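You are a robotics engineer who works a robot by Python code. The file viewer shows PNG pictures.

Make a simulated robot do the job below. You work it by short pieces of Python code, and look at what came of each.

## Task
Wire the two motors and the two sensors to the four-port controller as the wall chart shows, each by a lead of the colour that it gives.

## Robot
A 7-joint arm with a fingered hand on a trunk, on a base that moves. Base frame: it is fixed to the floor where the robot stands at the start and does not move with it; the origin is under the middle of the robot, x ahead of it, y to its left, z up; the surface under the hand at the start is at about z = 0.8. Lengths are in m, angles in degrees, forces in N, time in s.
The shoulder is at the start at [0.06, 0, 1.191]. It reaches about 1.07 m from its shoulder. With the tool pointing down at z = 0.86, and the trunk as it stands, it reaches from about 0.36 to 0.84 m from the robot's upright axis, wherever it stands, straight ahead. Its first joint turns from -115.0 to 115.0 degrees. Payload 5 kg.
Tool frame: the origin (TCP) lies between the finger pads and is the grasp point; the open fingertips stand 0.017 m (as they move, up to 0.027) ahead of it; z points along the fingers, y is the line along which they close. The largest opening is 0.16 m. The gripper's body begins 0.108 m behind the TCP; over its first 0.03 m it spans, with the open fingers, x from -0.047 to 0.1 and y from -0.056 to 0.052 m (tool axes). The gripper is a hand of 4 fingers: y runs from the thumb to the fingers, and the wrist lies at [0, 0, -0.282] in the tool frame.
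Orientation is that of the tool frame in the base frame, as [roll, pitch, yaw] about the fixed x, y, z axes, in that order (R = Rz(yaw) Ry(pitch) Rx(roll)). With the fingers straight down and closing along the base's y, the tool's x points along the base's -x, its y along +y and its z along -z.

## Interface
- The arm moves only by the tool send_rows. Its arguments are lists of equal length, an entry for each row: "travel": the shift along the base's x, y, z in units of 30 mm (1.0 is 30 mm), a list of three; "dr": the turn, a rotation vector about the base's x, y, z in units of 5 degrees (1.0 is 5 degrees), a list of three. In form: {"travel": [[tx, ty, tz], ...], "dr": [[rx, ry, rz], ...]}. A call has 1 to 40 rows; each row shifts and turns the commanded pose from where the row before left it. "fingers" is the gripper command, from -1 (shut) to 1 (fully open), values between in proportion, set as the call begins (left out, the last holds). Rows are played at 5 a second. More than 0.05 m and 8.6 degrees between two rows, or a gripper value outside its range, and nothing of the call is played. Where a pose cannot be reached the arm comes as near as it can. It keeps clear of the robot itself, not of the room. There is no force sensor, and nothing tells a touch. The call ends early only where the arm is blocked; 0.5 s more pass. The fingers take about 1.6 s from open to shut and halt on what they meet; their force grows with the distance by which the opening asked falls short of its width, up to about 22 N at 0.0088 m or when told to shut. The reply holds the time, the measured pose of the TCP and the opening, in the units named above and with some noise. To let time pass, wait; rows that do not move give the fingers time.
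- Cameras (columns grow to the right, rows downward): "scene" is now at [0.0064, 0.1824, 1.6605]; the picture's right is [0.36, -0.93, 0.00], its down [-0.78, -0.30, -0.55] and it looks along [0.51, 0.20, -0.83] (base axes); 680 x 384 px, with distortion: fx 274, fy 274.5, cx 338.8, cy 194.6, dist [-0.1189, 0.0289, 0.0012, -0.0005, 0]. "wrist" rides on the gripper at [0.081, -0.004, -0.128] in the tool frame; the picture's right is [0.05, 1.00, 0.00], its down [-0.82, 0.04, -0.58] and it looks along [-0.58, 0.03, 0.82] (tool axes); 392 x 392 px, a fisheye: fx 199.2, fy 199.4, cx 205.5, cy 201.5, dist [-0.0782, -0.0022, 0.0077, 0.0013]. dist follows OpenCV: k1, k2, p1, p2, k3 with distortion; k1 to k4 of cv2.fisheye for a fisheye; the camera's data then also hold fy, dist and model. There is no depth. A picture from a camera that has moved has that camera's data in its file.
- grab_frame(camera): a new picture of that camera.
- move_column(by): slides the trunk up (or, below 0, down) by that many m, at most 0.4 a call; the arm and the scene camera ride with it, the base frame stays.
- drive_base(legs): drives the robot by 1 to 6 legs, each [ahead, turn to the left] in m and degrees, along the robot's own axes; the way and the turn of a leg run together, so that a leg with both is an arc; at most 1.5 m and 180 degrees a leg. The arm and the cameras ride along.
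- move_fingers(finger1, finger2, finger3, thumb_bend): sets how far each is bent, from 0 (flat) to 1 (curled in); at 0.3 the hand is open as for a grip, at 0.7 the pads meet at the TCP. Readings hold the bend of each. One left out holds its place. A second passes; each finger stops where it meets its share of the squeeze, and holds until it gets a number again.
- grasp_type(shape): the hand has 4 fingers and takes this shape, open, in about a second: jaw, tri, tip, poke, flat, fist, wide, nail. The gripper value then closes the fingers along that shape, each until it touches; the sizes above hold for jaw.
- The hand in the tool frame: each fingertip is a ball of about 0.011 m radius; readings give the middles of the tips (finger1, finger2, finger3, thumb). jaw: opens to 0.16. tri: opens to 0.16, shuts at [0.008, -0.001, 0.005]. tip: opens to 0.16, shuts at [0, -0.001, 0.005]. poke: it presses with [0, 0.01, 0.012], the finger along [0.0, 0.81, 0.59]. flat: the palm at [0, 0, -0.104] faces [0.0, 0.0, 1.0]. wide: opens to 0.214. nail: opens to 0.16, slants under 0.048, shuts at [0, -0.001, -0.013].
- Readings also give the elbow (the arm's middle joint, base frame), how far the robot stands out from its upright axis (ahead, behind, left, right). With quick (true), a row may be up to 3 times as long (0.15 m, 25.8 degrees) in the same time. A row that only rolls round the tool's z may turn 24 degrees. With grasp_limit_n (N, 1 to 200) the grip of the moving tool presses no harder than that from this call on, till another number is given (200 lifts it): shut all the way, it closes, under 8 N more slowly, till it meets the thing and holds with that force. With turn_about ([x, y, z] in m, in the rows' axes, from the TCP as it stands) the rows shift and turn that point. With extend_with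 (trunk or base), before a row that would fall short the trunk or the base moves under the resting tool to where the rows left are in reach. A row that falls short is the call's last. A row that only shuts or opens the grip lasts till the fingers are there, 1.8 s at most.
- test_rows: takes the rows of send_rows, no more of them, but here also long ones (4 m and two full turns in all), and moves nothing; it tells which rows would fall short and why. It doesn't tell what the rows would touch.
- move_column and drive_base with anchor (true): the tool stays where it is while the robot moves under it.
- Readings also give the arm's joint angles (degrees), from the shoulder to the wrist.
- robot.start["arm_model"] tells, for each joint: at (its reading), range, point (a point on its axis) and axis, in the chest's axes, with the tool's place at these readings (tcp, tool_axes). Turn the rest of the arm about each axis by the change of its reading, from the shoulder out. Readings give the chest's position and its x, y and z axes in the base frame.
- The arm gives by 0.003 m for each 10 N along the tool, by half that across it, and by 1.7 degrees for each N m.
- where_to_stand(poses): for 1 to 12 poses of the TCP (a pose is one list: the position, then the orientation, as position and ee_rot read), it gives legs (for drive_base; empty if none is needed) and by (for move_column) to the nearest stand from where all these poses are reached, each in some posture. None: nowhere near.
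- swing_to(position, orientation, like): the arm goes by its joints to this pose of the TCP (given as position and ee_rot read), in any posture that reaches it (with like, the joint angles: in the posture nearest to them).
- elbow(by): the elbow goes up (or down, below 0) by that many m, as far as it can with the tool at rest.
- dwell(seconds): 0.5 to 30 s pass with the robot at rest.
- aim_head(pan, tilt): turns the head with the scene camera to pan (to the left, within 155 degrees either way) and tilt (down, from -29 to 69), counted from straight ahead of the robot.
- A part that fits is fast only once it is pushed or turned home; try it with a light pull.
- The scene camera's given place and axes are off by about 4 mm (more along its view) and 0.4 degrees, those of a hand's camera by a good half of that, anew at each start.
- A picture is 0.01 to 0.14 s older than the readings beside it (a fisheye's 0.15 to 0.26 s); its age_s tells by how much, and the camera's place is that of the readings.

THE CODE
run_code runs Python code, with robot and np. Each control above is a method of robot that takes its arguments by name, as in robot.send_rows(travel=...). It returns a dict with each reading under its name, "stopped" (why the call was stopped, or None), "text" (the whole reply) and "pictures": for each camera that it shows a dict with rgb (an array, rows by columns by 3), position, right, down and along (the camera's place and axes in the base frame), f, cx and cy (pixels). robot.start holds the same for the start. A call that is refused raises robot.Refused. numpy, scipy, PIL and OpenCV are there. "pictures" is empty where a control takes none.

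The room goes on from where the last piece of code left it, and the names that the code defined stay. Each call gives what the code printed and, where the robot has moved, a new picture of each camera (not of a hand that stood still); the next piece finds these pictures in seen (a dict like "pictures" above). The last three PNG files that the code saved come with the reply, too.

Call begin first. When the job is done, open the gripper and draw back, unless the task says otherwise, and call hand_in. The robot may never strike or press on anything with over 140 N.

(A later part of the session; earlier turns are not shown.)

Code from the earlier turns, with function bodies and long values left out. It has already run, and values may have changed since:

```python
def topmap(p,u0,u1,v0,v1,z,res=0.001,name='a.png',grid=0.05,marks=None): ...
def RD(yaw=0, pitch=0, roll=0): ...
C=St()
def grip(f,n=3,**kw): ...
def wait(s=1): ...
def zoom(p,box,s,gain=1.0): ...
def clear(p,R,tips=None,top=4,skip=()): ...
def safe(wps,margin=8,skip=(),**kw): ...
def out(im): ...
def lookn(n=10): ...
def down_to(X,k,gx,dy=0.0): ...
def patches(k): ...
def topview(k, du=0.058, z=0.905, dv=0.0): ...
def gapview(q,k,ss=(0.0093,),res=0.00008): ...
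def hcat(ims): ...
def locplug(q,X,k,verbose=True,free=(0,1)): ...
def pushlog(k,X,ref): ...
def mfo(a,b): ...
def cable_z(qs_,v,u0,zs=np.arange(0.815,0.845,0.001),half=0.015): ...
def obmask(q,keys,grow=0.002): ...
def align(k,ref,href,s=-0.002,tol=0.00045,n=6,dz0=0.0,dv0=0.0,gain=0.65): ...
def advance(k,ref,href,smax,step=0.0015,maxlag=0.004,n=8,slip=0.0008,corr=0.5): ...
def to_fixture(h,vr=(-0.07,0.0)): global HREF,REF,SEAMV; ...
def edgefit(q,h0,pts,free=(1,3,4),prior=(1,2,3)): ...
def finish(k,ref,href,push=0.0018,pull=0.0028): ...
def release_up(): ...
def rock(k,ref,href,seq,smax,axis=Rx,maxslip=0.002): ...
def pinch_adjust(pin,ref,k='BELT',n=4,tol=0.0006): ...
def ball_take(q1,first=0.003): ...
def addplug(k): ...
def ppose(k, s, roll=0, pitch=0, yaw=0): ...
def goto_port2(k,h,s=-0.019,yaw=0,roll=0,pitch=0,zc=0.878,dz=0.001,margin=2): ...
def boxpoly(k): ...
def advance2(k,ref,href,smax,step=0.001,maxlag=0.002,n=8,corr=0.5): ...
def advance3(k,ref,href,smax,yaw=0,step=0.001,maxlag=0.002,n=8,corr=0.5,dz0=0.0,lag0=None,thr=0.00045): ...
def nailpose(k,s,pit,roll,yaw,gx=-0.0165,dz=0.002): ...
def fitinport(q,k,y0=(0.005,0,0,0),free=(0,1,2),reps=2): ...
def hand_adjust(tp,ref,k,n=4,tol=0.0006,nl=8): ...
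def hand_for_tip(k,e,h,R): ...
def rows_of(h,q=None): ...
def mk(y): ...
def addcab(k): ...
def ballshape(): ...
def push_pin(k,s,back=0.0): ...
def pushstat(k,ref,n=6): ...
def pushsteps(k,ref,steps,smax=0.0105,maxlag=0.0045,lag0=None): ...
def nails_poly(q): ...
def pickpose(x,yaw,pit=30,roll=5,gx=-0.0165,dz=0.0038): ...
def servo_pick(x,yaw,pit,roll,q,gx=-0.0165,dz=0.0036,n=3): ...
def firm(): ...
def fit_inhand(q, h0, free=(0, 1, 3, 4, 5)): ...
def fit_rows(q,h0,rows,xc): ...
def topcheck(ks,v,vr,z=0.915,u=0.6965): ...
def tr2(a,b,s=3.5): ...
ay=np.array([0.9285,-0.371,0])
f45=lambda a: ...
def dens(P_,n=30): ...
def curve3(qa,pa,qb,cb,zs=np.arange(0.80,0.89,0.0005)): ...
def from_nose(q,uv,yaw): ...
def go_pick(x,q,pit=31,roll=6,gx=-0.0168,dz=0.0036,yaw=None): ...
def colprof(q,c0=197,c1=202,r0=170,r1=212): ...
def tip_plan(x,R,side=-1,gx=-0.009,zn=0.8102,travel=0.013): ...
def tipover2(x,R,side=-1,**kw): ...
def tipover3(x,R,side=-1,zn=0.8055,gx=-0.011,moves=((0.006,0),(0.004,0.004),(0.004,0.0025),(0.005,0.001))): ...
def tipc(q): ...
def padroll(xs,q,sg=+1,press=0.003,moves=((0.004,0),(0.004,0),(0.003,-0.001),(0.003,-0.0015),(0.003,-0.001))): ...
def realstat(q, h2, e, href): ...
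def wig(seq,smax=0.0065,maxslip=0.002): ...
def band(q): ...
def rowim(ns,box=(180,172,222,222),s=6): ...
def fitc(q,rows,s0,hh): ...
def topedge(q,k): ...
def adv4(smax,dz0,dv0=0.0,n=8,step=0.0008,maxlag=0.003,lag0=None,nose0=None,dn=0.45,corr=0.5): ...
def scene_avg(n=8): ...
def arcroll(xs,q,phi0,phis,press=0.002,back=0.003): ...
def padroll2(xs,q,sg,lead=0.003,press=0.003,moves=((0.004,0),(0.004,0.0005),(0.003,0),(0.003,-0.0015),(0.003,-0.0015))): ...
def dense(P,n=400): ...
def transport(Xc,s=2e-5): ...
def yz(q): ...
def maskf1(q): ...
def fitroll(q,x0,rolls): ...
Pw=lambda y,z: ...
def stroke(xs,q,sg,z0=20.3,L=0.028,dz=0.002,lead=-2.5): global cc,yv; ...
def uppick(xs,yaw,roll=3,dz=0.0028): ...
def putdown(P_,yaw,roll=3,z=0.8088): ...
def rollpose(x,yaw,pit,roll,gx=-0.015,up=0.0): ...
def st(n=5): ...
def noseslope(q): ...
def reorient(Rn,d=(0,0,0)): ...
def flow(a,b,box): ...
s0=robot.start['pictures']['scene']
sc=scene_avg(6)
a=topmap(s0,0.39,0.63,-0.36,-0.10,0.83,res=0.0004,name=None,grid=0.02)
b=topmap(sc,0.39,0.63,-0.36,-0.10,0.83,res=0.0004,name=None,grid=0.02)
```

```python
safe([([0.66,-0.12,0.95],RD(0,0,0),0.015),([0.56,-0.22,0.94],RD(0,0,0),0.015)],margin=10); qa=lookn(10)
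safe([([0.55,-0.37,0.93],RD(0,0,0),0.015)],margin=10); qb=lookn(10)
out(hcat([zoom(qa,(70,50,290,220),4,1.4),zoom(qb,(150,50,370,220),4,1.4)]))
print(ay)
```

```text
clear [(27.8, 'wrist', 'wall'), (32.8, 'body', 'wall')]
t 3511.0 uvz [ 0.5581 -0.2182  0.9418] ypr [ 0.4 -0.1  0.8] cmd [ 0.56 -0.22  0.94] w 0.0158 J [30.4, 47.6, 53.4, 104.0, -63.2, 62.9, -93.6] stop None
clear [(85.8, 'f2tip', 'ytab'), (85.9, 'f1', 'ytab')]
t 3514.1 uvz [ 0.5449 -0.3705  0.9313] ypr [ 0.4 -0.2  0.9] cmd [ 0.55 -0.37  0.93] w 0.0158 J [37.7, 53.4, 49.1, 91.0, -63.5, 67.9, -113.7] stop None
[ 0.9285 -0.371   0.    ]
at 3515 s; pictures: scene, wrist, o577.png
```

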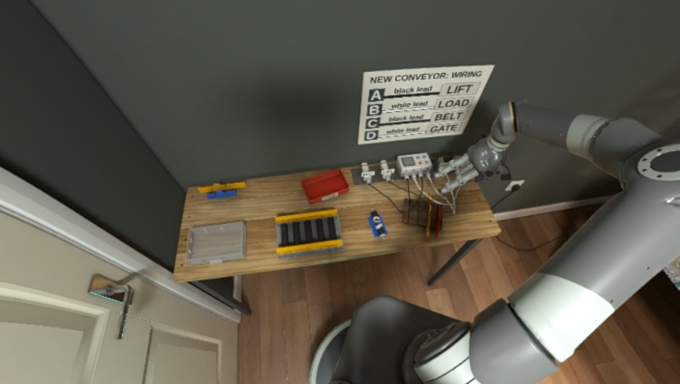

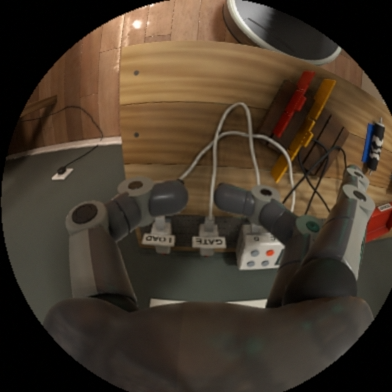

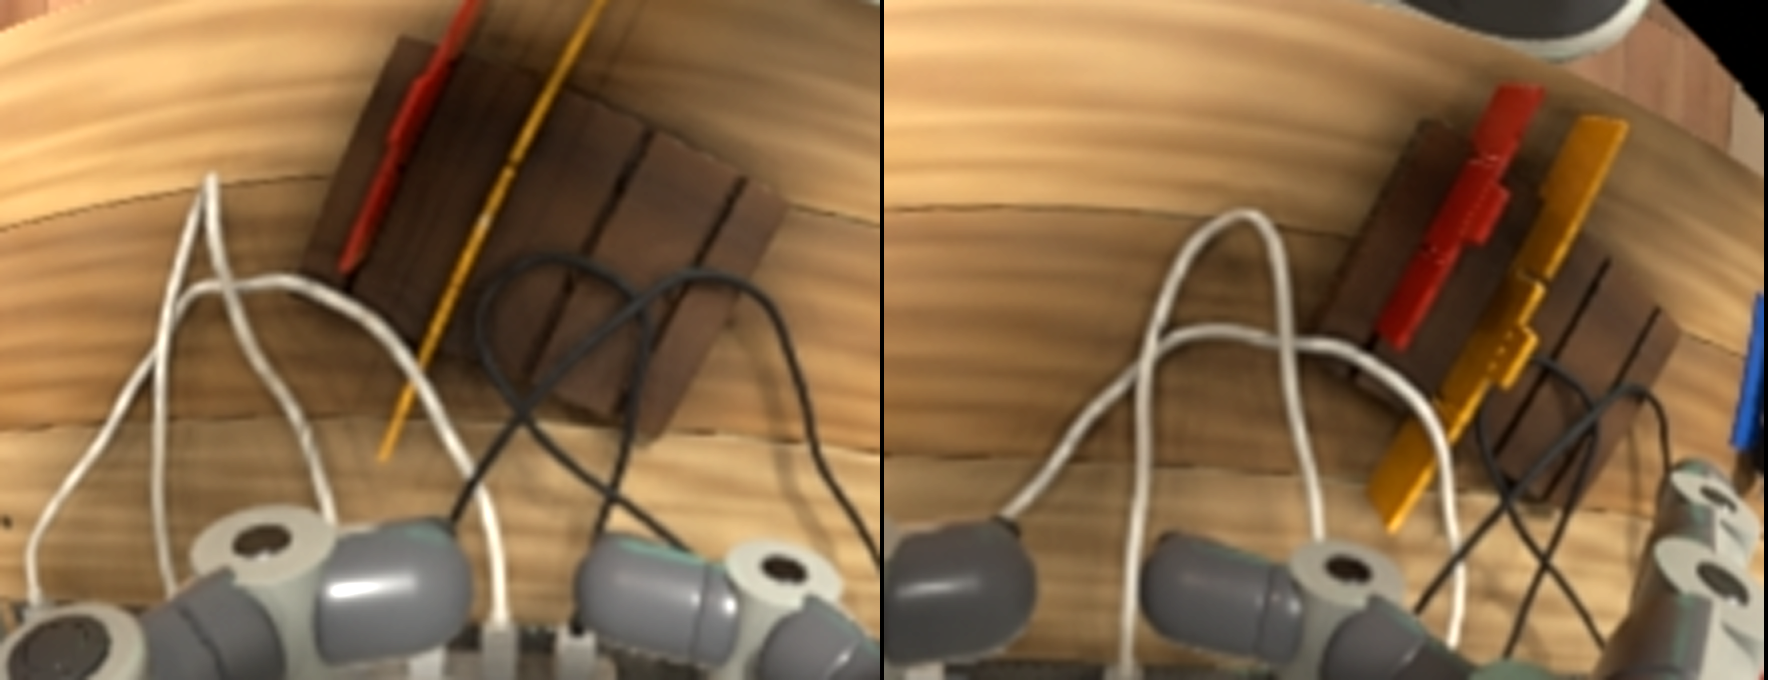

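```python
safe([([0.52,-0.39,0.98],RD(0,0,0),0.015),([0.46,-0.42,1.03],RD(0,5,0),0.015)],margin=20)
C.last=robot.grasp_type(shape='jaw'); grip(1,5,grasp_limit_n=200)
wait(10)
sc2=scene_avg(8); qf=lookn(8)
print(clear(*qf['hand'],top=3))
out(hcat([zoom(sc,(345,135,485,245),6,1.2),zoom(sc2,(345,135,485,245),6,1.2)]))
out(zoom(qf,(110,80,340,260),5,1.3))
```

```text
clear [(94.8, 'f1', 'ytab'), (95.5, 'f2tip', 'cb4')]
t 3517.2 uvz [ 0.4567 -0.4191  1.0315] ypr [0.3 4.8 0.6] cmd [ 0.46 -0.42  1.03] w 0.0158 J [59.0, 41.1, 59.6, 100.8, -56.1, 67.4, -125.3] stop None
f 1 w 0.1591 bend [0.3, 0.3, 0.29, 0.3] tips [[0.0309, 0.0915, 0.0059], [0.0005, 0.0908, 0.0068], [-0.0307, 0.0911, 0.0062], [0.0003, -0.0919, 0.0045]] 
w 0.1591 bend [0.3, 0.3, 0.29, 0.3] tips [[0.0309, 0.0915, 0.0059], [0.0005, 0.0908, 0.0068], [-0.0307, 0.0911, 0.0062], [0.0003, -0.0919, 0.0045]]
[(175.8, 'f2tip', 'rtab'), (180.3, 'f3', 'rtab'), (182.6, 'f1', 'rtab')]
at 3530 s; pictures: scene, wrist, o578.png, o579.png
```

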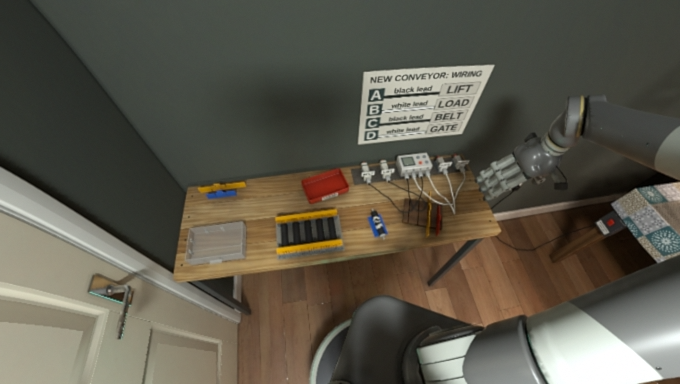

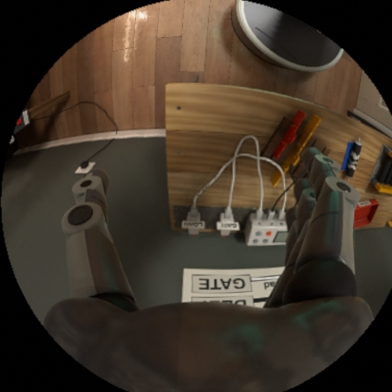

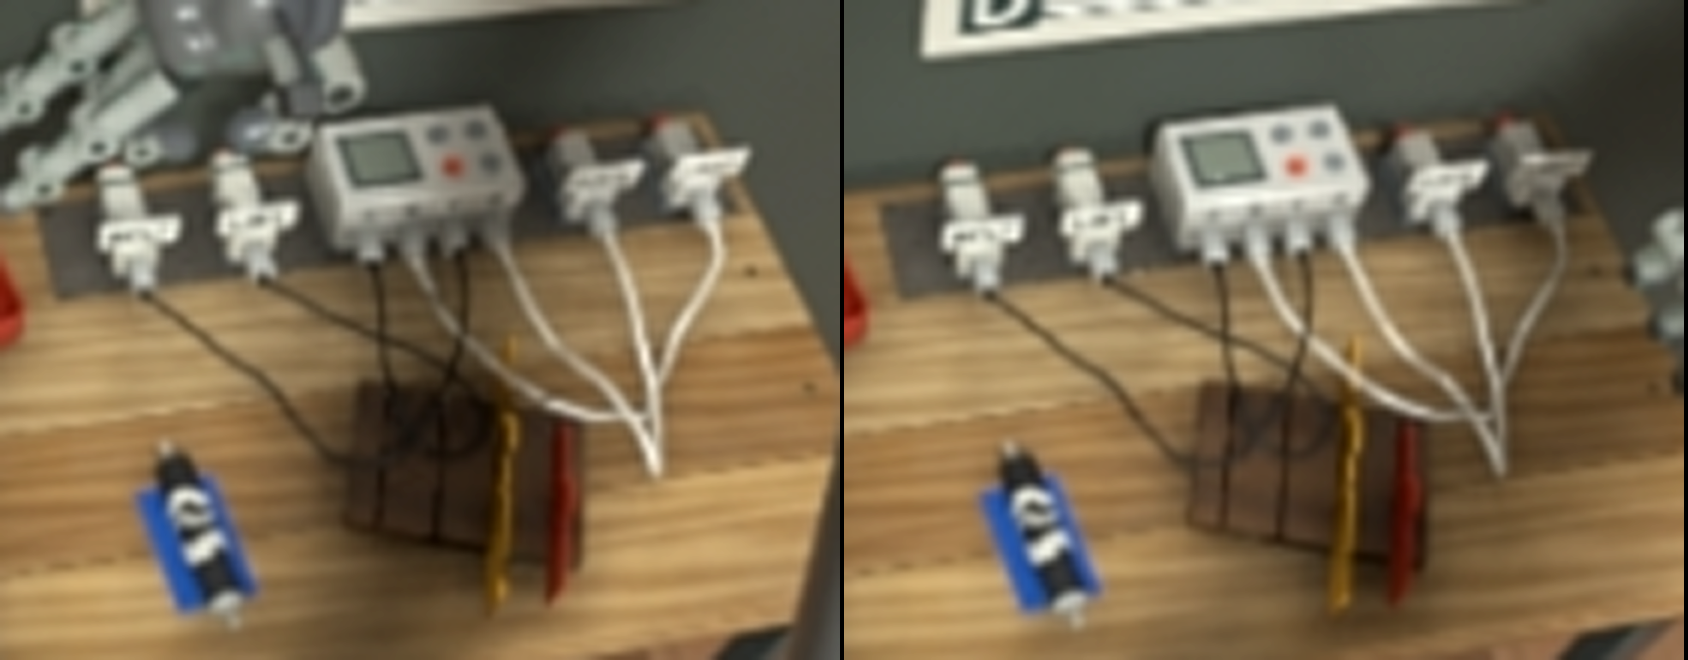

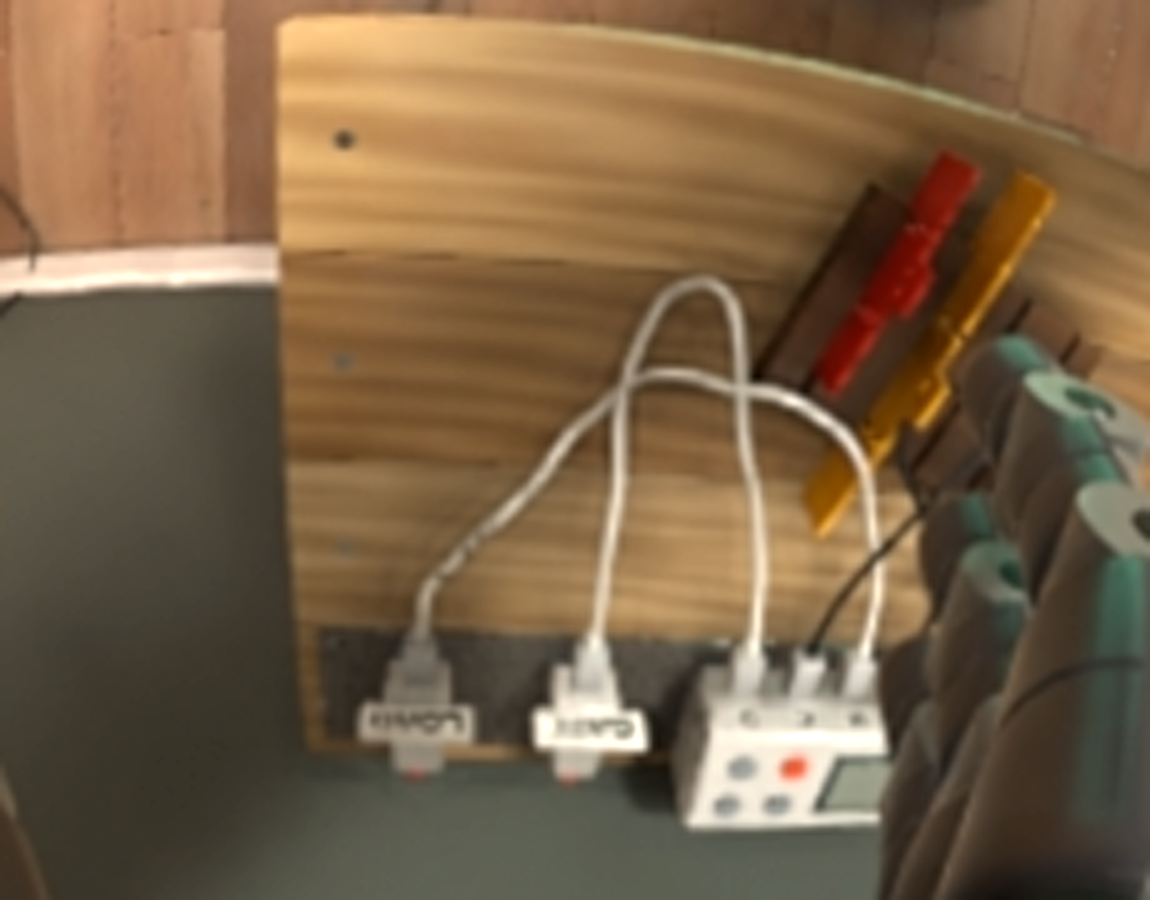

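Request:
hand_in()

```text
Handed in.
```

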